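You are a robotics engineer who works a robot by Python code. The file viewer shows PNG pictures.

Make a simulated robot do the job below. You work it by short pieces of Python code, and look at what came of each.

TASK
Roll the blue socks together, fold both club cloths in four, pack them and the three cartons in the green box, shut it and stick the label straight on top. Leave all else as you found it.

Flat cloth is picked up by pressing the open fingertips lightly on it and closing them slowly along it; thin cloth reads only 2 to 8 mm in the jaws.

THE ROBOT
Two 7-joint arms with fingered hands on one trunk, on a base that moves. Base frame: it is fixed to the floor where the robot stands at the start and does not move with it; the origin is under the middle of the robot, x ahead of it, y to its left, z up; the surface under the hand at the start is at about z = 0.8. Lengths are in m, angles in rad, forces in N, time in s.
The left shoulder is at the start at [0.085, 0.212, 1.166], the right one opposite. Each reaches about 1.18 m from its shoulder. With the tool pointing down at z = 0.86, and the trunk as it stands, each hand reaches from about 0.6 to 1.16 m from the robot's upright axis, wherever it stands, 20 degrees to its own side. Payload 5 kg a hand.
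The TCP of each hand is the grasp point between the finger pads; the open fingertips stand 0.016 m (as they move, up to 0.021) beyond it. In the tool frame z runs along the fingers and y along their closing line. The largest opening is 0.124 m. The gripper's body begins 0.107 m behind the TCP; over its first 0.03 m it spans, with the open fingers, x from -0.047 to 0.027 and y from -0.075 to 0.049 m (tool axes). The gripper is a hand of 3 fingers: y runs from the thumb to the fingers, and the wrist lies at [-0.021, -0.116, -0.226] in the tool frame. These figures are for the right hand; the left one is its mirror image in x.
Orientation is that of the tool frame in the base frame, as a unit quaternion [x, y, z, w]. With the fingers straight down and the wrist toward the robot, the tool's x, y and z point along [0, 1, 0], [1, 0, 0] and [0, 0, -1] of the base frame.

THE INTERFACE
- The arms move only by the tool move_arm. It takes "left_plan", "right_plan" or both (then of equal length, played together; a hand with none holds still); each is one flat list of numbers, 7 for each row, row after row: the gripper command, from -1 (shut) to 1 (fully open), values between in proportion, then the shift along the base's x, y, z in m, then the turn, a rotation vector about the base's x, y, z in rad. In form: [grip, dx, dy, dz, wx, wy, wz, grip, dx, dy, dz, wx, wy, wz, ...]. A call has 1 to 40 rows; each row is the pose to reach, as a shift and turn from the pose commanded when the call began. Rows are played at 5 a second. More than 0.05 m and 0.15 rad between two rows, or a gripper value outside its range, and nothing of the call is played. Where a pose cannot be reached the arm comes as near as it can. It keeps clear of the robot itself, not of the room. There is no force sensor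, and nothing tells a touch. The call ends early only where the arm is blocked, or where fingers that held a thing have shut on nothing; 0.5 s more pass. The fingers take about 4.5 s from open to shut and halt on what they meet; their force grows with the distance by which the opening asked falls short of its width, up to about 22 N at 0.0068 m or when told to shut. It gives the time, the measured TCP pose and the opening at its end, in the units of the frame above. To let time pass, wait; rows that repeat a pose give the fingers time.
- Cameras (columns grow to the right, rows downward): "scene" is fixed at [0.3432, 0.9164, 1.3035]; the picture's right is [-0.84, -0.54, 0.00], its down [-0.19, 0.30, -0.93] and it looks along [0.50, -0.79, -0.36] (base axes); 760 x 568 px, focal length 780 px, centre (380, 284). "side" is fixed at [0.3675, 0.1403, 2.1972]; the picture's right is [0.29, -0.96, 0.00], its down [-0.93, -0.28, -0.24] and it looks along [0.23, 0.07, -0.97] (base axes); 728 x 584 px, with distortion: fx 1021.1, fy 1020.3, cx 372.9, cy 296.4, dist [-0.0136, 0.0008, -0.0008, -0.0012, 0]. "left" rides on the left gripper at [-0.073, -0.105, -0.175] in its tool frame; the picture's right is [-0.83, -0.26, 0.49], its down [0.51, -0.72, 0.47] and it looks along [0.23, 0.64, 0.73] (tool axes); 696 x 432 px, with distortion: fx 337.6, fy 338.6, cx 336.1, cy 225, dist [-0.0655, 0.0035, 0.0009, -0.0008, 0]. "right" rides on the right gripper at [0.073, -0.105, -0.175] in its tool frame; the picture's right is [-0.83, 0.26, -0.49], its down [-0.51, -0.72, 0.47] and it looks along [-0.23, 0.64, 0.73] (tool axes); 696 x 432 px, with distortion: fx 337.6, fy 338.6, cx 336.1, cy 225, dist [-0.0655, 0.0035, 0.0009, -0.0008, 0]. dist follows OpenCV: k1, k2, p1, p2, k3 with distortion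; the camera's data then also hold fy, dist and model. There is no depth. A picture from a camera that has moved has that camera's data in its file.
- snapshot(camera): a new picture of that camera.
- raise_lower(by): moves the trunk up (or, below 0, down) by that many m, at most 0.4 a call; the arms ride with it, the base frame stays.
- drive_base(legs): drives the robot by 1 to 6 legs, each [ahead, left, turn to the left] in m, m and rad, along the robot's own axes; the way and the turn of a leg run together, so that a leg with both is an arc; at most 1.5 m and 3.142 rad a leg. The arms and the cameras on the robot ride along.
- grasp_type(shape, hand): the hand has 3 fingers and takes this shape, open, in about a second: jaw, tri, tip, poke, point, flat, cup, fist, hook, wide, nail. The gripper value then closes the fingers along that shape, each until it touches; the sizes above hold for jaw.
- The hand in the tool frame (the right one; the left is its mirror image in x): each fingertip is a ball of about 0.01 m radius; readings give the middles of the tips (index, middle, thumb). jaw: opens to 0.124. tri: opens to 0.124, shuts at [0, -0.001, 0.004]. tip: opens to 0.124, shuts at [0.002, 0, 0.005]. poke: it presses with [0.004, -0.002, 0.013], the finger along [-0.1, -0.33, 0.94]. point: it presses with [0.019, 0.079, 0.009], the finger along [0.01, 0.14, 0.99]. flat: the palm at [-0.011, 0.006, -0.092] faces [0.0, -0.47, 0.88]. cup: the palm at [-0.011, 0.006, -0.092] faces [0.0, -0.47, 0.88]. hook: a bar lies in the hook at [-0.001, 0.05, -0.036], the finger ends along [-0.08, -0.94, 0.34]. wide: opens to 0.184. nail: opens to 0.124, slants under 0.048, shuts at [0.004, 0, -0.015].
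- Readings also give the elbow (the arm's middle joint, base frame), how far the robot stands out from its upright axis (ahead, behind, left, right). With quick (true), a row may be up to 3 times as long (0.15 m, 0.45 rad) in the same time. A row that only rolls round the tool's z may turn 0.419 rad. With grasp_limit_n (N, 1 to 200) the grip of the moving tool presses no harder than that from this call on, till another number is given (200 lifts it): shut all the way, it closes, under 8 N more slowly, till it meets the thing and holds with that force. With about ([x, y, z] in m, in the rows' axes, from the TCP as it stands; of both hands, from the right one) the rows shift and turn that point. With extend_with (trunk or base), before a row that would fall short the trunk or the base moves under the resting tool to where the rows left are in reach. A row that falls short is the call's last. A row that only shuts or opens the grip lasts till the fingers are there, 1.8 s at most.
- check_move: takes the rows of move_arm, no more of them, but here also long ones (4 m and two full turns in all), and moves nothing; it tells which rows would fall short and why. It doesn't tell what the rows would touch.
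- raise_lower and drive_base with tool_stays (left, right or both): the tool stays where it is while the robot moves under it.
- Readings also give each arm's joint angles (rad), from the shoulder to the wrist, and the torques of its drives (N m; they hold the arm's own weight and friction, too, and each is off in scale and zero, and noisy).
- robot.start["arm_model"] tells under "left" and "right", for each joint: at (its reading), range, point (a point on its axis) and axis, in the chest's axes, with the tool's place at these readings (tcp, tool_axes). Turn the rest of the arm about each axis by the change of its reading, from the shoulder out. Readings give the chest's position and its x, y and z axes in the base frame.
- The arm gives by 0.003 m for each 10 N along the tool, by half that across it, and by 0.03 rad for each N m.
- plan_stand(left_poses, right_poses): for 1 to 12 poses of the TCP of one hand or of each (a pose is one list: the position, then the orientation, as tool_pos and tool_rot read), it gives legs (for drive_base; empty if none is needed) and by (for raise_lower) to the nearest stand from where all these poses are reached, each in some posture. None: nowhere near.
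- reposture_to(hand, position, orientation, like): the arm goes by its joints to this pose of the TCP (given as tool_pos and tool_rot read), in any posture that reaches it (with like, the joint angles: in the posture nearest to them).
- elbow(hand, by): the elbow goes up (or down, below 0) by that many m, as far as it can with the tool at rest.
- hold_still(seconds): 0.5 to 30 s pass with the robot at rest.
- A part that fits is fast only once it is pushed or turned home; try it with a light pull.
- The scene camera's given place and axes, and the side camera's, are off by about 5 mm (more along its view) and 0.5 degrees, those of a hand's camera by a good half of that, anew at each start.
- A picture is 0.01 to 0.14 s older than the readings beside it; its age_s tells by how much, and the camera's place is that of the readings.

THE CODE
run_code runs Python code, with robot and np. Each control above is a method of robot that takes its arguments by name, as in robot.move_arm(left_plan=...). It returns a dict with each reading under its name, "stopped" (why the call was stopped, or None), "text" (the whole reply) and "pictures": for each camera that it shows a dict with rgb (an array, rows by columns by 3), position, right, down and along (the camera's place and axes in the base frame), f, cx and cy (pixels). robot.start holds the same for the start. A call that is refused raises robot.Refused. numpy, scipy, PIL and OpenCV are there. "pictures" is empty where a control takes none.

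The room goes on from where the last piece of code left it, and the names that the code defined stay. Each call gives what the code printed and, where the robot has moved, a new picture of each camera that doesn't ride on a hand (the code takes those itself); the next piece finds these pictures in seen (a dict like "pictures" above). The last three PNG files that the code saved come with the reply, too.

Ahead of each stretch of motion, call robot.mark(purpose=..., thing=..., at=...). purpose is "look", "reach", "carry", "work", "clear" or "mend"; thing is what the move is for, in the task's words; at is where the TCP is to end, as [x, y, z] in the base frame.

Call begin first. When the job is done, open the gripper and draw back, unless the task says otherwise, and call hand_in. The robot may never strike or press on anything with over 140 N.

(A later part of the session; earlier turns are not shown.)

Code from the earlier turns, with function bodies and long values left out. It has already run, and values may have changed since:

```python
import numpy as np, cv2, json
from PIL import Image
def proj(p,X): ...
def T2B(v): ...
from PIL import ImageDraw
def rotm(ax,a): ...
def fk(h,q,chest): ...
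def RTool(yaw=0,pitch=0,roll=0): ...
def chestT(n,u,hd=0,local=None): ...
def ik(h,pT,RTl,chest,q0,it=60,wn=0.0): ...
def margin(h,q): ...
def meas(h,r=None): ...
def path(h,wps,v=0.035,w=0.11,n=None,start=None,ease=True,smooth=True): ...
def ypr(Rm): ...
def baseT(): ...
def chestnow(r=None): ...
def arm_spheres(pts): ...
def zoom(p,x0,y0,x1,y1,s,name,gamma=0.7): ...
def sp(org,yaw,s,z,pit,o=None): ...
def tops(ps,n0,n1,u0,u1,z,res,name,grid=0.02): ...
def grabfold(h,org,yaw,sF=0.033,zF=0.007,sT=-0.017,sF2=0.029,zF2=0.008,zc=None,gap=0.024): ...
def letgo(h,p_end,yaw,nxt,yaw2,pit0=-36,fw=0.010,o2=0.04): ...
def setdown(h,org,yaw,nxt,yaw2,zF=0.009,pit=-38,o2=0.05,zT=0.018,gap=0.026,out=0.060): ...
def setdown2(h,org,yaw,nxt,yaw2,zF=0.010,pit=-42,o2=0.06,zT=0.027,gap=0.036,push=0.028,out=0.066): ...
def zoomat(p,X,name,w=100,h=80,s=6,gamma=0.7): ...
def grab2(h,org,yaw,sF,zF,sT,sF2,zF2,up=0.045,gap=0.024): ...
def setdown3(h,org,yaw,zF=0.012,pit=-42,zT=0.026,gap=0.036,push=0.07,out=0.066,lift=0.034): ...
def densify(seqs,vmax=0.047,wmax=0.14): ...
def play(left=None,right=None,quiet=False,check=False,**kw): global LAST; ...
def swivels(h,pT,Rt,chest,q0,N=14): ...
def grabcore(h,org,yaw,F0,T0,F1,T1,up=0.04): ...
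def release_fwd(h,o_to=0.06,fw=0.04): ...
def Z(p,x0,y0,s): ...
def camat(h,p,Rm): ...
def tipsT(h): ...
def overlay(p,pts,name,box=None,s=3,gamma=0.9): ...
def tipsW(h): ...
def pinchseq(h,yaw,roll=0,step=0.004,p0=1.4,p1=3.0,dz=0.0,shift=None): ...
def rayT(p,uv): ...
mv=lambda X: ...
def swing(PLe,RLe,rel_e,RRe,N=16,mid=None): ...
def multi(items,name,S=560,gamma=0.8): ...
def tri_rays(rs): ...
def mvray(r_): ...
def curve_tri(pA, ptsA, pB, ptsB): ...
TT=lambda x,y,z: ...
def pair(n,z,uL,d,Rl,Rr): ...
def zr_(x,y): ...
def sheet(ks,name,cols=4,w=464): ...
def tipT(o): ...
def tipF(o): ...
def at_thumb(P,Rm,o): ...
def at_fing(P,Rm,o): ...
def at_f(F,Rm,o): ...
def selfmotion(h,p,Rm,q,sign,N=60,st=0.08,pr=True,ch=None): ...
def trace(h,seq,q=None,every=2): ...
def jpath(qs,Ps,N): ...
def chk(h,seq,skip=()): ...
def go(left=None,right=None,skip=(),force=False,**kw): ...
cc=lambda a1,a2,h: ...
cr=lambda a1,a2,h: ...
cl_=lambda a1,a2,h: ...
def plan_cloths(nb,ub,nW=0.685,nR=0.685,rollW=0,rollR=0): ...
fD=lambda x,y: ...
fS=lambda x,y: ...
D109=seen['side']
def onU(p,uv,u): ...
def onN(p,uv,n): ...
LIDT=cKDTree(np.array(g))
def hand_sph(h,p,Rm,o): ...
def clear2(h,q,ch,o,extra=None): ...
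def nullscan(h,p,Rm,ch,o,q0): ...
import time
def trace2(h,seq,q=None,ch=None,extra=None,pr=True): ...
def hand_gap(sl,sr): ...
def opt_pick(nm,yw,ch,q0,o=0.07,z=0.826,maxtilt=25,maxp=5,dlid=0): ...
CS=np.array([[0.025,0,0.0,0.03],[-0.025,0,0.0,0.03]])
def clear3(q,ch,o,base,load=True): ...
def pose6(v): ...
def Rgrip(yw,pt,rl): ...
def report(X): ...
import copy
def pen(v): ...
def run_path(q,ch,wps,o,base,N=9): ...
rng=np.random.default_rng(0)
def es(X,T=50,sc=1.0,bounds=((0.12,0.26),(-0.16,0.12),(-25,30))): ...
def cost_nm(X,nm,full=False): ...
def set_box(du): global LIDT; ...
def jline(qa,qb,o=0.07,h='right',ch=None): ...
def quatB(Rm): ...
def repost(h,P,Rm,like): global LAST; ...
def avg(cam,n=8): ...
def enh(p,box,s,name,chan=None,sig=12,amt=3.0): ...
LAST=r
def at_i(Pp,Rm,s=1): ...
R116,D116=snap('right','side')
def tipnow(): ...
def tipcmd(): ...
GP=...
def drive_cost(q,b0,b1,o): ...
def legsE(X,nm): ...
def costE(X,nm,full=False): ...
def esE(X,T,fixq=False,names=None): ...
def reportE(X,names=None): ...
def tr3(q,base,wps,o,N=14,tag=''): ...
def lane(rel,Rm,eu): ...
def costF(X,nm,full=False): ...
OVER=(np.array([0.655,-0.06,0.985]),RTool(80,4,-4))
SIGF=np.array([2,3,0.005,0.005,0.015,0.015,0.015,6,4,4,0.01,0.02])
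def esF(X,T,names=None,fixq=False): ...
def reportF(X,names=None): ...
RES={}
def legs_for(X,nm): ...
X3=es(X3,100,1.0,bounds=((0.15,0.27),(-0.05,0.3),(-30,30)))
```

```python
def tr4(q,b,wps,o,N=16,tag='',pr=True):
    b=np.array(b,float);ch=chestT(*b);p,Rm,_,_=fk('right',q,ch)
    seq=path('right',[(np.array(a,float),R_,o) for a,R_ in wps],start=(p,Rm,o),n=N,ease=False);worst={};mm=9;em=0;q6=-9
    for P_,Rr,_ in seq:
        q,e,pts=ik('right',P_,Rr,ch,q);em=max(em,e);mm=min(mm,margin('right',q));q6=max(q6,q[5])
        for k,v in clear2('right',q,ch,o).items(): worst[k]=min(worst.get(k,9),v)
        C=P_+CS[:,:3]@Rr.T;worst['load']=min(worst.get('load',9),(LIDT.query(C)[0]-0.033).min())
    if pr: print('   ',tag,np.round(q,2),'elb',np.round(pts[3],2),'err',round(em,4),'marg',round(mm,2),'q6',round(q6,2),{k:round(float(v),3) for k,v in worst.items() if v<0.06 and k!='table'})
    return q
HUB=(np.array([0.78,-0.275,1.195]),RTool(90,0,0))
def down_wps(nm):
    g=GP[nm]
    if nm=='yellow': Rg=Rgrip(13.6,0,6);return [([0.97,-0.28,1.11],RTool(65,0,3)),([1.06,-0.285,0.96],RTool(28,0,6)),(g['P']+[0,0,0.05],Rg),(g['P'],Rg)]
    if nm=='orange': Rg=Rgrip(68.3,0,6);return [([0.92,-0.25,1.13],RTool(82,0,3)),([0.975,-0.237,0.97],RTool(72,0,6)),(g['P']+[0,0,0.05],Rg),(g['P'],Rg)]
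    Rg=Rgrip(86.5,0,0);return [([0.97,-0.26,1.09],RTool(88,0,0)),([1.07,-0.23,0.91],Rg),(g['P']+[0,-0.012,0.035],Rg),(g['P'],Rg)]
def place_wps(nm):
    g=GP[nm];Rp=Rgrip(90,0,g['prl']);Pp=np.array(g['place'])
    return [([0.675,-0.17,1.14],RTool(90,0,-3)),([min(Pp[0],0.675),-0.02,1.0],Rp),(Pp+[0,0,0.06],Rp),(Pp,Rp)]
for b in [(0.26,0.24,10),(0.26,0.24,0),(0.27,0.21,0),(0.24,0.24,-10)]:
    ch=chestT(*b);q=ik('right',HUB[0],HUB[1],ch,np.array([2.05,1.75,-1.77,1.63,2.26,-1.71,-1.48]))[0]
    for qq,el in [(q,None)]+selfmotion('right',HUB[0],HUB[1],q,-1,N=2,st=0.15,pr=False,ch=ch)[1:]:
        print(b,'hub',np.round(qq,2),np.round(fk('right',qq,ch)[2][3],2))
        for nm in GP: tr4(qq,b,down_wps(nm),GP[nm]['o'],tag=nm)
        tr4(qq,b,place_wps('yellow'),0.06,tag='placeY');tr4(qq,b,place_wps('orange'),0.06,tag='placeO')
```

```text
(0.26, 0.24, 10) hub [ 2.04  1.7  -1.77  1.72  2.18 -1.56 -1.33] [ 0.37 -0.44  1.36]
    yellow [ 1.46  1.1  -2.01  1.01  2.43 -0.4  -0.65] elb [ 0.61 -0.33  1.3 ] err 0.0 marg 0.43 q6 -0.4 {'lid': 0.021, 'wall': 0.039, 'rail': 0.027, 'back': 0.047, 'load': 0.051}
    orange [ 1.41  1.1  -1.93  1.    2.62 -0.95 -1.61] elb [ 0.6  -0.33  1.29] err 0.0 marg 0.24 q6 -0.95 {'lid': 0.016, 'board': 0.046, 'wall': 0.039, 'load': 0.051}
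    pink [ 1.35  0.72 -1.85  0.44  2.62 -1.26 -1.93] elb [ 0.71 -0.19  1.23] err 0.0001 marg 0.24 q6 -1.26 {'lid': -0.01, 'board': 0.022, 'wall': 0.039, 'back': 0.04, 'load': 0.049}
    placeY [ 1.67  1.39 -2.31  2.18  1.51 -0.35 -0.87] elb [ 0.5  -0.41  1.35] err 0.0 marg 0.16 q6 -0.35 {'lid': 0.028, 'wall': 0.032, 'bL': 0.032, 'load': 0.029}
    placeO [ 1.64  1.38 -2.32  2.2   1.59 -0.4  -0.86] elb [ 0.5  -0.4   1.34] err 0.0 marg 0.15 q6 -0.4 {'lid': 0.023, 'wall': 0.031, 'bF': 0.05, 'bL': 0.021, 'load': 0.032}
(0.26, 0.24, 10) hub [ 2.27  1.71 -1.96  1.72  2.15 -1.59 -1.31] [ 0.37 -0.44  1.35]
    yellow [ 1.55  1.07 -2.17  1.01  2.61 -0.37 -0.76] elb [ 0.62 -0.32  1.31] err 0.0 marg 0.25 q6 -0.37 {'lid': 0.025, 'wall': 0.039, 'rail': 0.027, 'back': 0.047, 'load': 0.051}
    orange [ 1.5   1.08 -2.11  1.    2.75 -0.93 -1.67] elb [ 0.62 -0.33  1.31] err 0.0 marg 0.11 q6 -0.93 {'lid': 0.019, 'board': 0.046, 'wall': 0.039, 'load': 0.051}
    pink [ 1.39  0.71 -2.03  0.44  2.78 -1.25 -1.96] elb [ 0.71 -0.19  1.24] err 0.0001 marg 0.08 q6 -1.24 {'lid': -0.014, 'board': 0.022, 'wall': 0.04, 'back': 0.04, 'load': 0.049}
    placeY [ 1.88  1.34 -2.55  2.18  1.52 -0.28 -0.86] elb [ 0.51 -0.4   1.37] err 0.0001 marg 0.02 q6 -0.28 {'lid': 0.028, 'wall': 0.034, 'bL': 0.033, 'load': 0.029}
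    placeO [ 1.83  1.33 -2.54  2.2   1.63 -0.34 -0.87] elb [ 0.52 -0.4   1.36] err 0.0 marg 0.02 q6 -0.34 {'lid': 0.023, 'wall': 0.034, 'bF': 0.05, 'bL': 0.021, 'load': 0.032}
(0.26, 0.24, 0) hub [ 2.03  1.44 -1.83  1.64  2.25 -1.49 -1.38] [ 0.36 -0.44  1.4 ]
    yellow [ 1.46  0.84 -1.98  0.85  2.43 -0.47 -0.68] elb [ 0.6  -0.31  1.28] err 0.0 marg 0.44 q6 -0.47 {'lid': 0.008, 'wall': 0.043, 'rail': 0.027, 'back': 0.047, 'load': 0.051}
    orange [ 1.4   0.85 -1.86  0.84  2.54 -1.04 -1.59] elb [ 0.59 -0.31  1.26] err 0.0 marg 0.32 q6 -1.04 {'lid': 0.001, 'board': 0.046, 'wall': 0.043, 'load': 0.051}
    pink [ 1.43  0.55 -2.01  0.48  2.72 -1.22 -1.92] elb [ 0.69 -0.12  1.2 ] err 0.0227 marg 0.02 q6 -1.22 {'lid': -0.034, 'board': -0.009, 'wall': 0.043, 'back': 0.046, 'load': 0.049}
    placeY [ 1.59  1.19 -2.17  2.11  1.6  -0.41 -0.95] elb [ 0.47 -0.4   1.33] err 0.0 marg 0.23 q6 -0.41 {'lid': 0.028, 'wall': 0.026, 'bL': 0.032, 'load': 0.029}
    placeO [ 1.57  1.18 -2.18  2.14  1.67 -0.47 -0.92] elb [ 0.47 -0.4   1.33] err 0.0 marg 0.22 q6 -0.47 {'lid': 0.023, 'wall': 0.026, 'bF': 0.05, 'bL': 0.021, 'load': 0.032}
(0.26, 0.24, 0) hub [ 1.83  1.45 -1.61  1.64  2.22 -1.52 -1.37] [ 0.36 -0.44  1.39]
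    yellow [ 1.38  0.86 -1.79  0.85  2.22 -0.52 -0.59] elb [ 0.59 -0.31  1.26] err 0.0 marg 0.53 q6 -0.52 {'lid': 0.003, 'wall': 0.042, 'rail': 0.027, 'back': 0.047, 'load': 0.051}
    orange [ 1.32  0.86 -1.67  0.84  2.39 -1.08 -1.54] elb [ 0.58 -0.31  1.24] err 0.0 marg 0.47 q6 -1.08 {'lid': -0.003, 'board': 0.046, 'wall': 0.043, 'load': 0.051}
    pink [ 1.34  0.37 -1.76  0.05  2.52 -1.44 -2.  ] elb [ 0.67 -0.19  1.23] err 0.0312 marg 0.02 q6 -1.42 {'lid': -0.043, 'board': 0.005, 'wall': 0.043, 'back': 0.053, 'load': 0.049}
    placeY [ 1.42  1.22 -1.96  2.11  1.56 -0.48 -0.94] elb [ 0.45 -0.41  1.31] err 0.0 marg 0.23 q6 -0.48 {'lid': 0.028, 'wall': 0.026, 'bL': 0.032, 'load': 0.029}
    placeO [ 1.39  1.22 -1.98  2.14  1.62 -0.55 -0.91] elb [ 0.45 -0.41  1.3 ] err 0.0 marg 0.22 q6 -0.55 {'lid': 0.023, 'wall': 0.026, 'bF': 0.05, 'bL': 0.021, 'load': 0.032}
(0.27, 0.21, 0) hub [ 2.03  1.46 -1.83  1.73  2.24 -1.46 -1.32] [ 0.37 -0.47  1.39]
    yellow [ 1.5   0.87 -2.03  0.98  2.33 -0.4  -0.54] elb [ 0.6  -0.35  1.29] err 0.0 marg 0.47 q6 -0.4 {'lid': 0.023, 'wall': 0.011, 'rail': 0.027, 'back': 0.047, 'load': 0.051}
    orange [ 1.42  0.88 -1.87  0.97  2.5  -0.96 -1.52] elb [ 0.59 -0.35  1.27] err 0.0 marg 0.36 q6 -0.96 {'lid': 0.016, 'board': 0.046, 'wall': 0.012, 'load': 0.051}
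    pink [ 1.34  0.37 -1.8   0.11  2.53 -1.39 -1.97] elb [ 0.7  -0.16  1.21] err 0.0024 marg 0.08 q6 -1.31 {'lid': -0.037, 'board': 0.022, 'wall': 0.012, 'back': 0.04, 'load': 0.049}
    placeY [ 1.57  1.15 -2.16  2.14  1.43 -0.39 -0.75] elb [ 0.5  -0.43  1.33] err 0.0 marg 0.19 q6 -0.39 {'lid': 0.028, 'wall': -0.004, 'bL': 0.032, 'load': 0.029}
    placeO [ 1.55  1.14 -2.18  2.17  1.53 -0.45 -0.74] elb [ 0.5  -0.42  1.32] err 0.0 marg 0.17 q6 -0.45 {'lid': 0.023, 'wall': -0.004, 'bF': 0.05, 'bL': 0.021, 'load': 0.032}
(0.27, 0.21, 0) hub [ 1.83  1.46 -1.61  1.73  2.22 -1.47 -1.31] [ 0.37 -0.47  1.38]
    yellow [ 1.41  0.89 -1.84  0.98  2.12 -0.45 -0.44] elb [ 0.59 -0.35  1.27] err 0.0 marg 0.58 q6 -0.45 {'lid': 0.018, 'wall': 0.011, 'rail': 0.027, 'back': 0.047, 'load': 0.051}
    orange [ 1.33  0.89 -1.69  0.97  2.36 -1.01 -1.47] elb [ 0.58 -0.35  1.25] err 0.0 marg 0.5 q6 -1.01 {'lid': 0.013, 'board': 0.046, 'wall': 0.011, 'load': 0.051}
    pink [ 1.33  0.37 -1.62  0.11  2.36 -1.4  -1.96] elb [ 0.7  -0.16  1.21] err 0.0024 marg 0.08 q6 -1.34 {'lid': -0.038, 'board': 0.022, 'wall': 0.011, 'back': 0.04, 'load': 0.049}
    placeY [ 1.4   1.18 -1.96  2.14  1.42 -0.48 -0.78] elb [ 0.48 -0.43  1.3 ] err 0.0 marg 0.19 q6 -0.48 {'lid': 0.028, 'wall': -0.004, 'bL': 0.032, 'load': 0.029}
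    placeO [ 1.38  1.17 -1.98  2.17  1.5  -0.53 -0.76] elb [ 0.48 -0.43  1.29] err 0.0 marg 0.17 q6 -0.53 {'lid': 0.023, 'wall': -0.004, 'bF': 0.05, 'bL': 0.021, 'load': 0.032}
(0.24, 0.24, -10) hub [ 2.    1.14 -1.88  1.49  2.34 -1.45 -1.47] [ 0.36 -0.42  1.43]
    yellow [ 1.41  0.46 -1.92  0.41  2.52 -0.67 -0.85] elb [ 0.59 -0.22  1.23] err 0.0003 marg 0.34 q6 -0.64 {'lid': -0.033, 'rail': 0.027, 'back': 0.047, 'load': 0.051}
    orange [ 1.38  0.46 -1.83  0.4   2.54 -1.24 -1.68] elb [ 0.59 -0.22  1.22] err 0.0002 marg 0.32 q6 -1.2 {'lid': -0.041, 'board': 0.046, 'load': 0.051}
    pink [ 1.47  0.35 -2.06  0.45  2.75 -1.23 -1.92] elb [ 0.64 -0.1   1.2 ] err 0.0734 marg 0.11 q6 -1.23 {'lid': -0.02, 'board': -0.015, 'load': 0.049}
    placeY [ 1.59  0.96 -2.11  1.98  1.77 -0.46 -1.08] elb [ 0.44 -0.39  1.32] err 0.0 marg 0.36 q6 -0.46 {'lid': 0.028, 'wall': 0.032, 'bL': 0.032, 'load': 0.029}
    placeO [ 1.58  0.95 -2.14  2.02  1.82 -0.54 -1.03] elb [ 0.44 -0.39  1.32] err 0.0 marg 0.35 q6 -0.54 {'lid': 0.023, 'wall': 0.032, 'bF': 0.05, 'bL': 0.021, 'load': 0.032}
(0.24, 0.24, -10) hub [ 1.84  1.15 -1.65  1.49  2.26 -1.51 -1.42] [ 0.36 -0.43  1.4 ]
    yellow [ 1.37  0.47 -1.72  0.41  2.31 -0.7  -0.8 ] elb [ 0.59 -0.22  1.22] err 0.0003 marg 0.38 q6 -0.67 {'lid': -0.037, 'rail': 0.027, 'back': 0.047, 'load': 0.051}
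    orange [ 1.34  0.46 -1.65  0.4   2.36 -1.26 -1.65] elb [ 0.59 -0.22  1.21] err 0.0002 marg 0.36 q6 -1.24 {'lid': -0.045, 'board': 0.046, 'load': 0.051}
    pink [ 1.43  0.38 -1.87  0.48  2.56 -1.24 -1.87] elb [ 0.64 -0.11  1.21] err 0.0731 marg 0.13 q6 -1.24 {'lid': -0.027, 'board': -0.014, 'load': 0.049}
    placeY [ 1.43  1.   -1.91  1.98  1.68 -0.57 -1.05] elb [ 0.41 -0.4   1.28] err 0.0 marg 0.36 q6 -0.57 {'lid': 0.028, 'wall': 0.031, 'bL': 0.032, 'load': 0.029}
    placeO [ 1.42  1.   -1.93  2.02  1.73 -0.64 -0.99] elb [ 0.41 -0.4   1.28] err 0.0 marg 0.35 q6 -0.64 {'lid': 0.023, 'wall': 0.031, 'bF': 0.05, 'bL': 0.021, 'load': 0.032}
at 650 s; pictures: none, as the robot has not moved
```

```python
PLACE={};PLACE0={}
def planB(du,b,q0,pr=True):
    set_box(du);ch=chestT(*b)
    H=(np.array([0.80,du-0.385,0.96]),RTool(55,4,0))
    q=tr4(q0,b,[H],0.066,tag='to hub')
    for nm in GP:
        g=GP[nm]
        if nm=='yellow': Rg=Rgrip(13.6,4,-3);w=[([0.97,-0.24,0.94],RTool(30,4,-2)),(g['P']+[0,0,0.05],Rg),(g['P'],Rg)]
        if nm=='orange': Rg=Rgrip(68.3,0,0);w=[([0.92,-0.215,0.91],RTool(65,2,0)),(g['P']+[0,0,0.04],Rg),(g['P'],Rg)]
        if nm=='pink': Rg=Rgrip(86.5,3,-3);w=[([0.97,-0.225,0.90],RTool(75,3,-2)),(g['P']+[-0.01,-0.02,0.035],Rg),(g['P'],Rg)]
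        tr4(q,b,w,g['o'],tag=nm)
    for nm in ('yellow','orange'):
        g=GP[nm];Rp=Rgrip(90,2,g['prl']);Pp=np.array(g['place'])+[0,du,0]
        tr4(q,b,[([0.68,du-0.30,0.975],RTool(70,4,-2)),([min(Pp[0],0.67),du-0.06,0.97],Rp),(Pp+[0,0,0.05],Rp),(Pp,Rp)],0.06,tag='place '+nm)
    set_box(0)
for du,b in [(0.2,(0.26,0.13,0)),(0.2,(0.26,0.17,10)),(0.25,(0.26,0.17,5)),(0.15,(0.26,0.13,5))]:
    print(du,b);set_box(du)
    chn=chestnow();qn=np.array(LAST['right_joint angles'])
    set_box(0);q1=tr4(qn,baseT(),[([0.665,-0.21,0.895],RTool(-3,0,0)),([0.665,-0.2+du,0.895],RTool(-3,0,0)),([0.56,-0.33+du,0.97],RTool(45,4,0))],0.1,tag='push',pr=False)
    print('   after push',np.round(q1,2),np.round(fk('right',q1,chn)[2][3],2));planB(du,b,q1)
```

```text
0.2 (0.26, 0.13, 0)
   after push [ 0.34  0.8  -0.17  2.    1.12 -1.26 -0.33] [ 0.09 -0.39  1.05]
    to hub [ 0.24  0.87 -0.1   2.    1.31 -1.25 -0.56] elb [ 0.34 -0.45  1.07] err 0.0 marg 0.52 q6 -1.25 {'lid': 0.058, 'wall': 0.031, 'load': 0.056}
    yellow [ 0.68  0.55 -0.28  1.21  0.72 -0.95 -0.24] elb [ 0.51 -0.32  1.04] err 0.0 marg 0.56 q6 -0.95 {'wall': 0.037, 'rail': 0.032, 'back': 0.052}
    orange [ 0.71  0.63 -0.39  1.19  1.32 -1.34 -1.19] elb [ 0.51 -0.35  1.06] err 0.0003 marg 0.57 q6 -1.26 {'board': 0.045, 'wall': 0.035}
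    pink [ 1.1   0.37 -0.51  0.53  1.34 -1.43 -1.72] elb [ 0.66 -0.24  1.14] err 0.0 marg 0.5 q6 -1.27 {'board': 0.02, 'wall': 0.035, 'back': 0.052}
    place yellow [ 0.42  0.41 -0.8   2.07  0.79 -1.29 -0.65] elb [ 0.42 -0.25  0.95] err 0.0 marg 0.17 q6 -1.24 {'lid': 0.019, 'wall': 0.014, 'disp': 0.011, 'bF': 0.044, 'bR': 0.039, 'bL': 0.034, 'load': 0.029}
    place orange [ 0.4   0.4  -0.83  2.08  0.86 -1.34 -0.56] elb [ 0.41 -0.24  0.95] err 0.0 marg 0.15 q6 -1.24 {'lid': 0.017, 'wall': 0.015, 'disp': 0.014, 'bF': 0.032, 'bR': 0.032, 'bL': 0.023, 'load': 0.054}
0.2 (0.26, 0.17, 10)
   after push [ 0.34  0.8  -0.17  2.    1.12 -1.26 -0.33] [ 0.09 -0.39  1.05]
    to hub [-0.17  0.94  0.32  2.02  1.41 -1.18 -0.63] elb [ 0.32 -0.43  1.11] err 0.0003 marg 0.48 q6 -1.17 {'lid': 0.024, 'wall': 0.043, 'load': 0.02}
    yellow [ 0.48  0.74 -0.1   1.28  0.83 -0.92 -0.23] elb [ 0.51 -0.33  1.05] err 0.0 marg 0.53 q6 -0.92 {'wall': 0.045, 'rail': 0.032, 'back': 0.052}
    orange [ 0.49  0.82 -0.2   1.25  1.43 -1.3  -1.21] elb [ 0.51 -0.35  1.08] err 0.0003 marg 0.54 q6 -1.18 {'board': 0.045, 'wall': 0.043}
    pink [ 0.92  0.62 -0.38  0.72  1.41 -1.45 -1.67] elb [ 0.65 -0.25  1.12] err 0.0 marg 0.51 q6 -1.19 {'board': 0.021, 'wall': 0.043, 'back': 0.052}
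    place yellow [ 0.27  0.57 -0.61  2.17  0.82 -1.23 -0.62] elb [ 0.43 -0.26  0.97] err 0.0 marg 0.09 q6 -1.2 {'lid': 0.019, 'wall': 0.042, 'disp': 0.022, 'bF': 0.053, 'bR': 0.039, 'bL': 0.034, 'load': 0.029}
    place orange [ 0.25  0.57 -0.64  2.19  0.89 -1.28 -0.54] elb [ 0.42 -0.26  0.97] err 0.0 marg 0.08 q6 -1.2 {'lid': 0.017, 'wall': 0.042, 'disp': 0.022, 'bF': 0.042, 'bR': 0.039, 'bL': 0.023, 'load': 0.054}
0.25 (0.26, 0.17, 5)
   after push [ 0.39  0.74 -0.24  2.04  1.03 -1.28 -0.25] [ 0.11 -0.37  1.03]
    to hub [ 0.09  0.92  0.03  2.05  1.31 -1.2  -0.53] elb [ 0.34 -0.42  1.09] err 0.0002 marg 0.46 q6 -1.2 {'lid': 0.03, 'wall': 0.058, 'load': 0.021}
    yellow [ 0.59  0.66 -0.18  1.22  0.8  -0.93 -0.28] elb [ 0.51 -0.31  1.05] err 0.0 marg 0.51 q6 -0.93 {'rail': 0.032, 'back': 0.052}
    orange [ 0.62  0.74 -0.29  1.19  1.39 -1.34 -1.23] elb [ 0.51 -0.34  1.07] err 0.0003 marg 0.52 q6 -1.21 {'board': 0.045, 'wall': 0.058}
    pink [ 1.03  0.51 -0.45  0.59  1.37 -1.45 -1.73] elb [ 0.66 -0.23  1.13] err 0.0 marg 0.5 q6 -1.21 {'board': 0.02, 'wall': 0.058, 'back': 0.052}
    place yellow [ 0.39  0.45 -0.76  2.1   0.77 -1.27 -0.6 ] elb [ 0.44 -0.21  0.95] err 0.0 marg 0.12 q6 -1.19 {'lid': 0.019, 'wall': 0.045, 'disp': 0.009, 'bF': 0.048, 'bR': 0.039, 'bL': 0.034, 'load': 0.029}
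    place orange [ 0.36  0.44 -0.79  2.11  0.83 -1.32 -0.52] elb [ 0.43 -0.21  0.95] err 0.0 marg 0.11 q6 -1.19 {'lid': 0.017, 'wall': 0.046, 'disp': 0.01, 'bF': 0.035, 'bR': 0.035, 'bL': 0.023, 'load': 0.054}
0.15 (0.26, 0.13, 5)
   after push [ 0.3   0.85 -0.1   1.95  1.21 -1.24 -0.42] [ 0.07 -0.41  1.07]
    to hub [ 0.01  0.95  0.15  1.98  1.41 -1.21 -0.65] elb [ 0.32 -0.47  1.1 ] err 0.0001 marg 0.54 q6 -1.21 {'lid': 0.057, 'wall': 0.007, 'load': 0.042}
    yellow [ 0.59  0.63 -0.21  1.28  0.74 -0.95 -0.2 ] elb [ 0.51 -0.34  1.04] err 0.0 marg 0.57 q6 -0.95 {'wall': 0.011, 'rail': 0.032, 'back': 0.052}
    orange [ 0.61  0.72 -0.31  1.25  1.35 -1.32 -1.16] elb [ 0.51 -0.37  1.06] err 0.0002 marg 0.58 q6 -1.22 {'board': 0.045, 'wall': 0.01}
    pink [ 0.99  0.49 -0.45  0.69  1.36 -1.43 -1.65] elb [ 0.65 -0.26  1.12] err 0.0 marg 0.53 q6 -1.22 {'board': 0.019, 'wall': 0.011, 'back': 0.052}
    place yellow [ 0.32  0.54 -0.66  2.14  0.85 -1.26 -0.67] elb [ 0.41 -0.3   0.96] err 0.0 marg 0.13 q6 -1.21 {'lid': 0.019, 'wall': 0.0, 'disp': 0.028, 'bF': 0.048, 'bR': 0.039, 'bL': 0.034, 'load': 0.029}
    place orange [ 0.29  0.53 -0.69  2.16  0.91 -1.31 -0.59] elb [ 0.4  -0.29  0.96] err 0.0 marg 0.12 q6 -1.21 {'lid': 0.017, 'wall': 0.0, 'disp': 0.03, 'bF': 0.037, 'bR': 0.037, 'bL': 0.023, 'load': 0.054}
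at 650 s; pictures: none, as the robot has not moved
```

```python
set_box(0.0)
def dr4(q,b0,b1,o,tag='drive'):
    worst={}
    for s in np.linspace(0,1,12):
        b=np.array(b0,float)+(np.array(b1,float)-b0)*s;ch=chestT(*b)
        for k,v in clear2('right',q,ch,o).items(): worst[k]=min(worst.get(k,9),v)
        p,Rm,_,_=fk('right',q,ch);C=p+CS[:,:3]@Rm.T;worst['load']=min(worst.get('load',9),(LIDT.query(C)[0]-0.033).min())
    print('   ',tag,'tcp',np.round(p,2),{k:round(float(v),3) for k,v in worst.items() if v<0.06 and k!='table'})
def trip(nm,P,Q,Rg,lanep,laneR,q0,el_z):
    g=GP[nm];ch=chestT(*P);q=ik('right',g['P'],Rg,ch,np.array(q0))[0]
    c=[(q,fk('right',q,ch)[2][3])]+selfmotion('right',g['P'],Rg,q,-1,N=20,st=0.07,pr=False,ch=ch)+selfmotion('right',g['P'],Rg,q,1,N=20,st=0.07,pr=False,ch=ch)
    q,el=min(c,key=lambda t:abs(t[1][2]-el_z)+(t[1][1]>-0.25));print(nm,P,np.round(q,2),np.round(el,2))
    q=tr4(q,P,[(g['P']+[0,-0.01,0.05],Rg),(lanep,laneR)],g['o'],tag='lift');dr4(q,P,Q,g['o'])
    Rp=Rgrip(90,2,g['prl']);Pp=np.array(g['place'])
    q=tr4(q,Q,[([0.66,-0.10,0.985],RTool(72,3,-3)),(Pp+[-0.01,0,0.07],Rp),(Pp,Rp)],g['o'],tag='place');return q
for ez in (1.06,1.12):
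    trip('yellow',(0.22,-0.03,0),(-0.10,0.03,0),Rgrip(13.6,5,5),[0.99,-0.345,0.96],RTool(15,8,0),[0.7,0.4,-0.3,1.2,0.7,-1.0,-0.1],ez-0.03)
    trip('orange',(0.15,-0.04,0),(-0.10,0.03,0),Rgrip(68.3,4,8),[0.92,-0.335,0.96],RTool(25,8,0),[0.8,0.3,-0.4,0.9,1.3,-1.4,-1.0],ez+0.02)
    trip('pink',(0.27,-0.08,0),(-0.10,0.03,0),Rgrip(86.5,3,0),[1.04,-0.335,0.96],RTool(25,8,0),[1.15,0.2,-0.9,0.6,1.55,-1.2,-1.4],ez+0.06)
```

```text
yellow (0.22, -0.03, 0) [ 0.77  0.39 -0.38  1.16  0.68 -0.94 -0.09] [ 0.52 -0.41  1.03]
    lift [ 0.62  0.6  -0.29  1.65  0.69 -1.15  0.04] elb [ 0.44 -0.5   1.04] err 0.0003 marg 0.8 q6 -0.96 {'lid': 0.021, 'wall': -0.028, 'rail': 0.031, 'back': 0.051}
    drive tcp [ 0.67 -0.28  0.96] {'lid': -0.015, 'wall': -0.028, 'disp': 0.05, 'load': 0.001}
    place [ 0.94  0.25 -0.69  1.08  1.21 -1.25 -1.25] elb [ 0.27 -0.28  1.07] err 0.0 marg 0.63 q6 -1.15 {'lid': 0.03, 'wall': 0.027, 'disp': 0.057, 'bR': 0.05, 'bL': 0.032, 'load': 0.029}
orange (0.15, -0.04, 0) [ 1.    0.11  0.09  0.66  0.73 -1.5  -1.34] [ 0.54 -0.31  1.09]
    lift [ 0.63  0.09  0.26  1.61  0.44 -1.48 -0.61] elb [ 0.41 -0.3   0.97] err 0.0003 marg 0.42 q6 -1.48 {'lid': -0.007, 'board': 0.055, 'disp': 0.039}
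    drive tcp [ 0.67 -0.27  0.96] {'lid': -0.016, 'disp': 0.041, 'bR': 0.059, 'load': -0.007}
    place [ 0.78 -0.02 -0.16  1.14  0.75 -1.63 -1.32] elb [ 0.22 -0.17  1.01] err 0.0 marg 0.25 q6 -1.52 {'lid': 0.035, 'disp': 0.058, 'bF': 0.043, 'bR': 0.049, 'bL': 0.021, 'load': 0.058}
pink (0.27, -0.08, 0) [ 1.08  0.27 -0.81  0.75  1.46 -1.26 -1.38] [ 0.67 -0.39  1.12]
    lift [ 0.78  0.75 -0.63  1.63  0.89 -0.99  0.08] elb [ 0.52 -0.6   1.1 ] err 0.0 marg 0.7 q6 -0.99 {'lid': 0.051, 'board': 0.02, 'wall': -0.078, 'back': 0.041}
    drive tcp [ 0.67 -0.23  0.96] {'lid': -0.028, 'wall': -0.078, 'disp': 0.05, 'bR': 0.036, 'load': -0.016}
    place [ 1.01  0.34 -0.91  1.16  1.42 -1.25 -1.08] elb [ 0.28 -0.32  1.1 ] err 0.0 marg 0.7 q6 -0.99 {'lid': 0.035, 'wall': -0.016, 'disp': 0.058, 'bF': 0.051, 'bR': 0.041, 'bL': 0.021, 'load': 0.058}
yellow (0.22, -0.03, 0) [ 0.9   0.57 -0.78  1.16  0.87 -0.79  0.12] [ 0.53 -0.48  1.09]
    lift [ 0.8   0.86 -0.7   1.65  0.82 -0.93  0.3 ] elb [ 0.45 -0.59  1.13] err 0.0003 marg 0.87 q6 -0.8 {'lid': 0.05, 'wall': -0.078, 'rail': 0.031, 'back': 0.051}
    drive tcp [ 0.67 -0.28  0.96] {'lid': -0.015, 'wall': -0.078, 'disp': 0.05, 'load': 0.001}
    place [ 1.06  0.35 -0.97  1.08  1.44 -1.1  -1.21] elb [ 0.29 -0.32  1.11] err 0.0 marg 0.75 q6 -0.93 {'lid': 0.03, 'wall': -0.052, 'disp': 0.057, 'bR': 0.05, 'bL': 0.032, 'load': 0.029}
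orange (0.15, -0.04, 0) [ 1.11  0.39 -0.87  0.66  1.64 -1.2  -1.22] [ 0.55 -0.41  1.14]
    lift [ 0.91  0.9  -0.86  1.61  1.03 -0.84  0.12] elb [ 0.4  -0.61  1.16] err 0.0 marg 0.69 q6 -0.84 {'lid': 0.032, 'board': 0.055, 'wall': -0.078}
    drive tcp [ 0.67 -0.27  0.96] {'lid': -0.016, 'wall': -0.078, 'disp': 0.05, 'bR': 0.059, 'load': -0.007}
    place [ 1.06  0.38 -1.07  1.14  1.54 -1.14 -1.1 ] elb [ 0.28 -0.33  1.11] err 0.0 marg 0.79 q6 -0.85 {'lid': 0.035, 'wall': -0.057, 'disp': 0.058, 'bF': 0.043, 'bR': 0.049, 'bL': 0.021, 'load': 0.058}
pink (0.27, -0.08, 0) [ 1.26  0.36 -1.39  0.75  1.99 -1.06 -1.41] [ 0.7  -0.43  1.18]
    lift [ 1.41  0.96 -1.6   1.63  1.03 -0.57  0.48] elb [ 0.57 -0.66  1.29] err 0.0 marg 0.78 q6 -0.54 {'board': 0.02, 'wall': -0.078, 'back': 0.041}
    drive tcp [ 0.67 -0.22  0.96] {'lid': -0.028, 'wall': -0.078, 'disp': 0.05, 'bR': 0.036, 'load': -0.016}
    place [ 1.34  0.45 -1.55  1.16  1.94 -0.91 -1.13] elb [ 0.32 -0.36  1.21] err 0.0 marg 0.85 q6 -0.55 {'lid': 0.035, 'wall': -0.074, 'disp': 0.058, 'bF': 0.051, 'bR': 0.041, 'bL': 0.021, 'load': 0.058}
at 650 s; pictures: none, as the robot has not moved
```

```python
q109=np.array([1.641,0.754,-1.658,1.562,2.014,-0.972,-0.948]);pts=fk('right',q109,chestT(-0.0204,0.1551,-0.12))[2]
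e_,w_=pts[3],pts[5];d_=(e_-w_)/np.linalg.norm(e_-w_)
I=Image.fromarray(D109['rgb']).resize((728*2,584*2),Image.LANCZOS);dr=ImageDraw.Draw(I)
for c,r_ in arm_spheres(pts)[:10]:
    uv=proj(D109,T2B(c));dist=(T2B(c)-np.array(D109['position']))@np.array(D109['along']);rr=r_*1021/dist*2
    dr.ellipse([uv[0]*2-rr,uv[1]*2-rr,uv[0]*2+rr,uv[1]*2+rr],outline=(255,0,0))
I.crop((560,260,1456,1100)).save('a.png')
pts=fk('right',np.array([0.658,0.365,-0.497,1.614,0.391,-1.576,0.482]),chestnow())[2]
I=Image.fromarray(D116['rgb']).resize((728*2,584*2),Image.LANCZOS);dr=ImageDraw.Draw(I)
for c,r_ in arm_spheres(pts)[:10]:
    uv=proj(D116,T2B(c));dist=(T2B(c)-np.array(D116['position']))@np.array(D116['along']);rr=r_*1021/dist*2
    dr.ellipse([uv[0]*2-rr,uv[1]*2-rr,uv[0]*2+rr,uv[1]*2+rr],outline=(255,0,0))
I.crop((600,460,1300,1168)).save('b.png')
```

```text
at 650 s; pictures: a.png, b.png
```

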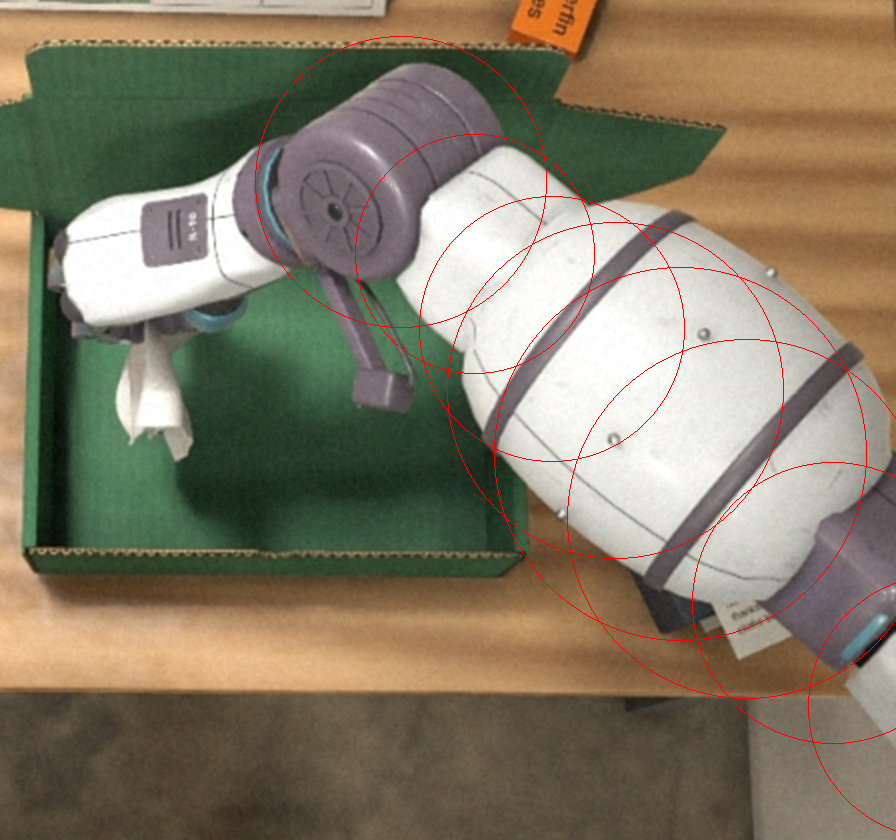

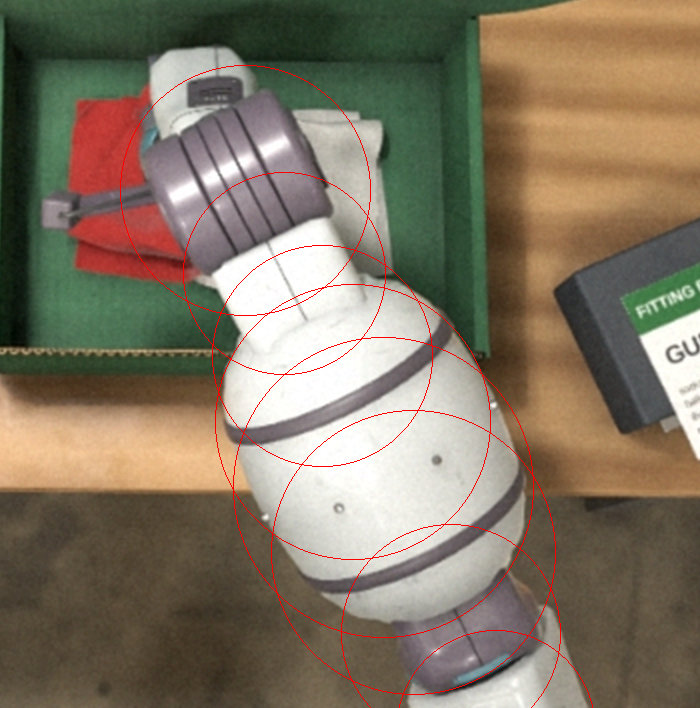

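```python
def arm_spheres(pts):
    e,w,s=pts[3],pts[5],pts[1];Lf=np.linalg.norm(e-w);d=(e-w)/Lf
    out=[(w+d*t,r_) for t,r_ in [(0,0.064),(0.05,0.048),(0.1,0.062),(0.14,0.074),(0.18,0.076),(0.21,0.068),(0.27,0.047),(0.33,0.05),(0.39,0.056),(Lf,0.075)]]
    out+=[(e+(s-e)*t,0.07) for t in (0.2,0.4,0.6)]
    return out
GP['yellow']['rl']=(-5,15);GP['yellow']['pt']=(-3,10);GP['orange']['rl']=(-5,16);GP['pink']['pt']=(-3,6)
def costF(X,nm,full=False):
    g=GP[nm];x=X[nm];pt=np.clip(x[0],*g['pt']);rl=np.clip(x[1],*g['rl']);Rg=Rgrip(g['yw'],pt,rl);o=g['o']
    bQ=np.array(X['Q']);bP=np.r_[x[10:12],X['Q'][2]];L=pose6(x[4:10])
    r2=run_path(X['q'],chestT(*bQ),[L],o,bQ,N=6);qL=r2[2]
    r3=drive_cost(qL,bP,bQ,o)
    r1=run_path(qL,chestT(*bP),[(g['P']+[x[2],x[3],0.045],Rg),(g['P'],Rg)],o,bP,N=8)
    p0,R0_,_,_=fk('right',X['q'],chestT(*bQ));LP=L[0]+np.r_[(bP-bQ)[:2],0]
    Lp=np.linalg.norm(L[0]-p0)+np.linalg.norm(LP-g['P'])
    ang=lambda u,v:np.arccos(np.clip((np.trace(u@v.T)-1)/2,-1,1))
    Lr=ang(R0_,L[1])+ang(L[1],Rg);reg=0.1*((x[2]/0.02)**2+(x[3]/0.03)**2)+0.002*(rl**2)
    if full: return r1,r2,r3,Lp,Lr
    return r1[0]+r2[0]+r3[0]+reg+2*Lp+1.0*Lr+1*np.linalg.norm((bP-bQ)[:2])
def esF(X,T,names=None,fixq=False):
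    names=names or list(GP);t0=time.time();C={nm:costF(X,nm) for nm in names};it=0
    def reach(X):
        b=np.array(X['Q']);return run_path(X['q'],chestT(*b),[(np.array([0.69,0.014,0.86]),Rgrip(90,4,-8))],0.06,b,N=3)[0]
    c0=reach(X)
    while time.time()-t0<T:
        it+=1;Y=copy.deepcopy(X);s=10**rng.uniform(-0.9,0.3)
        if it%6==0 and not fixq:
            dq=s*rng.normal(size=3)*[0.02,0.02,3]*(rng.random(3)<0.5);Y['Q']=X['Q']+dq
            if rng.random()<0.5:
                for nm in names: Y[nm][4:6]+=dq[:2]
            Y['q']=ik('right',OVER[0],OVER[1],chestT(*Y['Q']),X['q']+s*rng.normal(size=7)*0.12)[0]
            D={nm:costF(Y,nm) for nm in names};c1=reach(Y)
            if sum(D.values())+c1<sum(C.values())+c0: X,C,c0=Y,D,c1
        else:
            nm=names[rng.integers(len(names))];d_=s*SIGF*rng.normal(size=12)*(rng.random(12)<0.35)
            if rng.random()<0.3: d_[4:6]=-d_[10:12]
            Y[nm]=X[nm]+d_
            Y[nm][0]=np.clip(Y[nm][0],*GP[nm]['pt']);Y[nm][1]=np.clip(Y[nm][1],*GP[nm]['rl']);Y[nm][10]=min(Y[nm][10],0.27)
            d=costF(Y,nm)
            if d<C[nm]: X=Y;C[nm]=d
    print(it,{k:round(float(v),1) for k,v in C.items()},round(c0,1));return X
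def reportF(X,names=None):
    print('Q',np.round(X['Q'],3),np.round(X['q'],2),'elbow',np.round(fk('right',X['q'],chestT(*X['Q']))[2][3],2))
    for nm in names or GP:
        r1,r2,r3,Lp,Lr=costF(X,nm,True);print(nm,np.round(X[nm],2).tolist(),round(Lp,2),round(Lr,2))
        for tg,r_ in (('out',r2),('drv',r3),('pick',r1)): print('    ',tg,round(r_[0],2),np.round(r_[2],2),{k:round(float(v),3) for k,v in r_[1].items() if v<0.05})
for tag,Q,q0,ln in [('a',[-0.03,0.02,0],[0.7,0.3,-0.35,1.6,1.1,-1.5,-0.9],0.64),('b',[-0.12,0.0,0],[0.8,0.25,-0.4,1.2,1.1,-1.4,-1.0],0.65)]:
    XF={'Q':np.array(Q,float)};XF['q']=ik('right',OVER[0],OVER[1],chestT(*Q),np.array(q0))[0]
    XF['yellow']=np.array([6,12,0,0, ln,-0.35,0.97,10,8,5, 0.22,0.0])
    XF['orange']=np.array([4,12,0,0, ln,-0.35,0.97,20,10,5, 0.18,0.0])
    XF['pink']=np.array([5,0,0,-0.03, ln,-0.35,0.97,25,10,0, 0.27,-0.01])
    XF=esF(XF,56);reportF(XF);RES[tag]=XF
```

```text
2089 {'yellow': 6.8, 'orange': 4.8, 'pink': 17.1} 1.8
Q [-0.052  0.008  1.405] [ 0.77  0.34 -0.37  1.58  1.09 -1.55 -0.87] elbow [ 0.26 -0.34  1.03]
yellow [-1.82, 15.0, -0.0, -0.03, 0.63, -0.35, 0.98, -9.05, 0.33, 11.94, 0.22, -0.02] 0.53 1.97
     out 0.0 [ 0.43  0.44  0.1   1.86  0.5  -1.48  0.31] {}
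     drv 0.0 [ 0.43  0.44  0.1   1.86  0.5  -1.48  0.31] {'lid': 0.05}
     pick 2.9 [ 0.82  0.3  -0.12  0.99  0.72 -1.14 -0.26] {'lid': 0.036, 'wall': 0.048, 'disp': 0.044, 'rail': 0.045}
orange [5.0, 15.73, 0.02, -0.0, 0.65, -0.34, 0.97, 3.87, 17.12, 8.62, 0.21, -0.03] 0.5 2.58
     out 0.02 [ 0.33  0.37  0.18  1.89  0.56 -1.18 -0.  ] {'disp': 0.049}
     drv 0.0 [ 0.33  0.37  0.18  1.89  0.56 -1.18 -0.  ] {'lid': 0.05}
     pick 0.35 [ 0.89  0.33 -0.29  0.85  1.21 -1.51 -1.13] {'lid': 0.046, 'wall': 0.047, 'disp': 0.047}
pink [6.0, -4.81, 0.01, -0.01, 0.62, -0.35, 0.98, 8.79, 15.6, -5.57, 0.27, -0.02] 0.59 2.58
     out 0.0 [ 0.28  0.44  0.12  2.    0.47 -1.22 -0.09] {}
     drv 0.01 [ 0.28  0.44  0.12  2.    0.47 -1.22 -0.09] {'wall': 0.049}
     pick 12.95 [ 0.93  0.3  -0.43  0.87  1.24 -1.36 -1.48] {'lid': 0.025, 'board': 0.038, 'wall': 0.036, 'disp': 0.035}
2173 {'yellow': 3.9, 'orange': 4.1, 'pink': 9.9} 1.8
Q [-0.172  0.005  6.878] [ 0.94  0.32 -0.32  1.22  1.08 -1.5  -1.03] elbow [ 0.23 -0.3   1.08]
yellow [-3.0, 14.92, -0.01, 0.0, 0.65, -0.35, 0.97, 4.48, -16.78, 9.37, 0.25, -0.01] 0.45 1.63
     out 0.0 [ 0.84  0.55 -0.13  1.25  0.7  -1.58  0.03] {'disp': 0.049}
     drv 0.01 [ 0.84  0.55 -0.13  1.25  0.7  -1.58  0.03] {'lid': 0.049}
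     pick 0.48 [ 0.65  0.44 -0.08  1.21  0.77 -1.19 -0.15] {'lid': 0.048, 'disp': 0.049, 'rail': 0.044}
orange [4.99, 14.9, 0.0, 0.0, 0.61, -0.36, 0.97, 20.64, 17.91, -5.09, 0.22, 0.0] 0.5 2.0
     out 0.0 [ 0.42  0.52  0.15  1.69  0.74 -1.09 -0.37] {}
     drv 0.0 [ 0.42  0.52  0.15  1.69  0.74 -1.09 -0.37] {}
     pick 0.29 [ 0.77  0.46 -0.2   0.98  1.26 -1.52 -1.11] {'lid': 0.045, 'wall': 0.049, 'disp': 0.048}
pink [5.97, -4.4, 0.0, -0.01, 0.67, -0.35, 0.98, 8.97, 12.54, 1.59, 0.27, -0.03] 0.56 2.6
     out 0.0 [ 0.58  0.49  0.07  1.55  0.57 -1.17 -0.1 ] {}
     drv 0.15 [ 0.58  0.49  0.07  1.55  0.57 -1.17 -0.1 ] {'lid': 0.046}
     pick 5.52 [ 0.85  0.38 -0.34  0.97  1.23 -1.38 -1.43] {'lid': 0.032, 'board': 0.038, 'wall': 0.042, 'disp': 0.048, 'back': 0.049}
at 650 s; pictures: none, as the robot has not moved
```

```python
XF=copy.deepcopy(RES['b']);XF=esF(XF,60);reportF(XF)
bQ=np.array(XF['Q']);x=XF['yellow'];bP=np.r_[x[10:12],bQ[2]]
r1,r2,r3,_,_=costF(XF,'yellow',True);qpick=r1[2];qlane=r2[2]
def rel2abs(p,Rm,b):
    Rz=rotm([0,0,1],np.radians(b[2]));return Rz@np.array(p)+[b[0],b[1],0],Rz@Rm
def abs2rel(p,Rm,b):
    Rz=rotm([0,0,1],np.radians(b[2]));return Rz.T@(np.array(p)-[b[0],b[1],0]),Rz.T@Rm
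pl,Rl,ptsl,_=fk('right',qlane,chestT(0,0,0));print('lane rel',pl,ypr(Rl),ptsl[3])
pw,Rw=abs2rel(*meas('right'),baseT());print('now rel',pw,ypr(Rw))
qb=tr4(qlane,(0,0,0),[(pw,Rw)],0.066,tag='back to W')
```

```text
2126 {'yellow': 3.8, 'orange': 4.1, 'pink': 9.5} 1.8
Q [-0.172  0.002  7.468] [ 0.93  0.33 -0.32  1.23  1.08 -1.5  -1.02] elbow [ 0.23 -0.31  1.08]
yellow [-3.0, 14.74, -0.0, 0.0, 0.65, -0.35, 0.98, 17.46, -18.6, 9.15, 0.26, -0.01] 0.45 1.47
     out 0.0 [ 0.91  0.57 -0.17  1.15  0.79 -1.62 -0.2 ] {'lid': 0.05}
     drv 0.0 [ 0.91  0.57 -0.17  1.15  0.79 -1.62 -0.2 ] {'lid': 0.05}
     pick 0.52 [ 0.64  0.45 -0.07  1.23  0.77 -1.19 -0.14] {'lid': 0.048, 'wall': 0.049, 'disp': 0.047, 'rail': 0.044}
orange [5.0, 15.27, 0.0, 0.0, 0.61, -0.36, 0.97, 20.85, 17.91, -5.88, 0.22, 0.0] 0.5 2.0
     out 0.0 [ 0.4   0.52  0.16  1.71  0.72 -1.09 -0.37] {}
     drv 0.0 [ 0.4   0.52  0.16  1.71  0.72 -1.09 -0.37] {'lid': 0.049}
     pick 0.24 [ 0.76  0.47 -0.19  0.99  1.26 -1.52 -1.1 ] {'lid': 0.046, 'wall': 0.048, 'disp': 0.047}
pink [6.0, -4.27, 0.01, -0.01, 0.67, -0.36, 0.98, 8.34, 12.74, 1.54, 0.27, -0.03] 0.57 2.62
     out 0.0 [ 0.57  0.49  0.09  1.55  0.56 -1.17 -0.09] {}
     drv 0.05 [ 0.57  0.49  0.09  1.55  0.56 -1.17 -0.09] {'lid': 0.048, 'wall': 0.049}
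     pick 5.16 [ 0.84  0.39 -0.33  0.98  1.23 -1.38 -1.43] {'lid': 0.033, 'board': 0.039, 'wall': 0.042, 'disp': 0.047, 'back': 0.048}
lane rel [ 0.7672 -0.4574  0.9752] [ 10.  -18.6   9.2] [ 0.3157 -0.4656  1.108 ]
now rel [ 0.641  -0.434   1.0199] [14.9  4.9  0.1]
    back to W [ 0.37  0.67  0.13  1.9   0.83 -1.41 -0.12] elb [ 0.13 -0.51  1.02] err 0.0003 marg 0.4 q6 -1.41 {'wall': -0.032}
at 650 s; pictures: none, as the robot has not moved
```

```python
def tuck(q,ch,dz):
    p,Rm,pts,_=fk('right',q,ch);z0=pts[3][2]
    c=selfmotion('right',p,Rm,q,np.sign(dz),N=30,st=0.03,pr=False,ch=ch)
    return min(c,key=lambda t:abs(t[1][2]-z0-dz))[0]
b0=baseT();qn=np.array(LAST['right_joint angles']);g=GP['yellow'];RgY=Rgrip(13.6,-2,14)
for dz in (0.0,-0.035):
    q0=tuck(qn,chestnow(),dz) if dz else qn
    for lanep,laneR,P_ in [([0.75,-0.365,0.99],RTool(6,-14,8),(0.25,0.03,4)),([0.74,-0.365,0.99],RTool(4,-16,8),(0.26,0.0,10)),([0.75,-0.31,1.17],RTool(8,-12,8),(0.26,-0.01,7.5))]:
        print('tuck',dz,lanep,P_)
        q=tr4(q0,b0,[(lanep,laneR)],0.066,tag='lane');dr4(q,b0,P_,0.066)
        q=tr4(q,P_,[(g['P']+[0,0,0.05],RgY),(g['P'],RgY)],0.066,tag='pick')
```

```text
tuck 0.0 [0.75, -0.365, 0.99] (0.25, 0.03, 4)
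    lane [ 0.91  0.69 -0.22  1.14  0.89 -1.5  -0.17] elb [ 0.27 -0.35  1.13] err 0.0003 marg 0.51 q6 -1.32 {'lid': 0.025, 'load': 0.041}
    drive tcp [ 1.06 -0.43  0.99] {'wall': -0.007, 'load': 0.042}
    pick [ 0.71  0.49 -0.2   1.14  0.87 -1.11 -0.18] elb [ 0.55 -0.38  1.04] err 0.0003 marg 0.52 q6 -1.11 {'lid': 0.034, 'wall': 0.01, 'rail': 0.025, 'back': 0.044}
tuck 0.0 [0.74, -0.365, 0.99] (0.26, 0.0, 10)
    lane [ 0.9   0.69 -0.23  1.16  0.88 -1.53 -0.12] elb [ 0.27 -0.36  1.13] err 0.0003 marg 0.48 q6 -1.33 {'lid': 0.028, 'load': 0.046}
    drive tcp [ 1.1  -0.38  0.99] {'wall': 0.027, 'back': 0.017, 'load': 0.038}
    pick [ 0.58  0.57 -0.13  1.29  0.86 -1.11 -0.07] elb [ 0.55 -0.42  1.02] err 0.0003 marg 0.5 q6 -1.11 {'lid': 0.05, 'wall': 0.029, 'disp': 0.058, 'rail': 0.025, 'back': 0.02}
tuck 0.0 [0.75, -0.31, 1.17] (0.26, -0.01, 7.5)
    lane [ 1.09  0.7  -0.26  1.31  0.93 -1.73 -0.02] elb [ 0.31 -0.36  1.19] err 0.0 marg 0.28 q6 -1.34 {'lid': 0.02, 'load': 0.039}
    drive tcp [ 1.09 -0.37  1.17] {'lid': 0.051, 'wall': 0.004, 'back': 0.034, 'load': 0.043}
    pick [ 0.63  0.53 -0.2   1.26  0.85 -1.11 -0.07] elb [ 0.55 -0.42  1.03] err 0.0 marg 0.31 q6 -1.11 {'lid': 0.052, 'wall': 0.006, 'rail': 0.025, 'back': 0.035}
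tuck -0.035 [0.75, -0.365, 0.99] (0.25, 0.03, 4)
    lane [ 0.89  0.63 -0.12  1.14  0.8  -1.55 -0.21] elb [ 0.28 -0.33  1.12] err 0.0003 marg 0.46 q6 -1.42 {'lid': 0.025, 'load': 0.041}
    drive tcp [ 1.06 -0.43  0.99] {'wall': -0.007, 'load': 0.042}
    pick [ 0.7   0.43 -0.1   1.14  0.79 -1.16 -0.23] elb [ 0.55 -0.36  1.03] err 0.0003 marg 0.47 q6 -1.16 {'lid': 0.025, 'wall': 0.01, 'rail': 0.025, 'back': 0.044}
tuck -0.035 [0.74, -0.365, 0.99] (0.26, 0.0, 10)
    lane [ 0.89  0.63 -0.12  1.16  0.78 -1.58 -0.17] elb [ 0.28 -0.34  1.11] err 0.0003 marg 0.43 q6 -1.42 {'lid': 0.028, 'load': 0.046}
    drive tcp [ 1.1  -0.38  0.99] {'wall': 0.04, 'back': 0.017, 'load': 0.038}
    pick [ 0.57  0.49 -0.02  1.29  0.78 -1.18 -0.14] elb [ 0.55 -0.39  1.01] err 0.0003 marg 0.45 q6 -1.18 {'lid': 0.039, 'wall': 0.047, 'disp': 0.042, 'rail': 0.025, 'back': 0.02}
tuck -0.035 [0.75, -0.31, 1.17] (0.26, -0.01, 7.5)
    lane [ 1.07  0.64 -0.16  1.31  0.84 -1.78 -0.06] elb [ 0.32 -0.34  1.17] err 0.0 marg 0.22 q6 -1.44 {'lid': 0.02, 'load': 0.039}
    drive tcp [ 1.09 -0.37  1.17] {'lid': 0.051, 'wall': 0.026, 'back': 0.034, 'load': 0.043}
    pick [ 0.62  0.46 -0.08  1.26  0.77 -1.16 -0.13] elb [ 0.55 -0.4   1.01] err 0.0 marg 0.26 q6 -1.16 {'lid': 0.041, 'wall': 0.029, 'disp': 0.045, 'rail': 0.025, 'back': 0.035}
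at 650 s; pictures: none, as the robot has not moved
```

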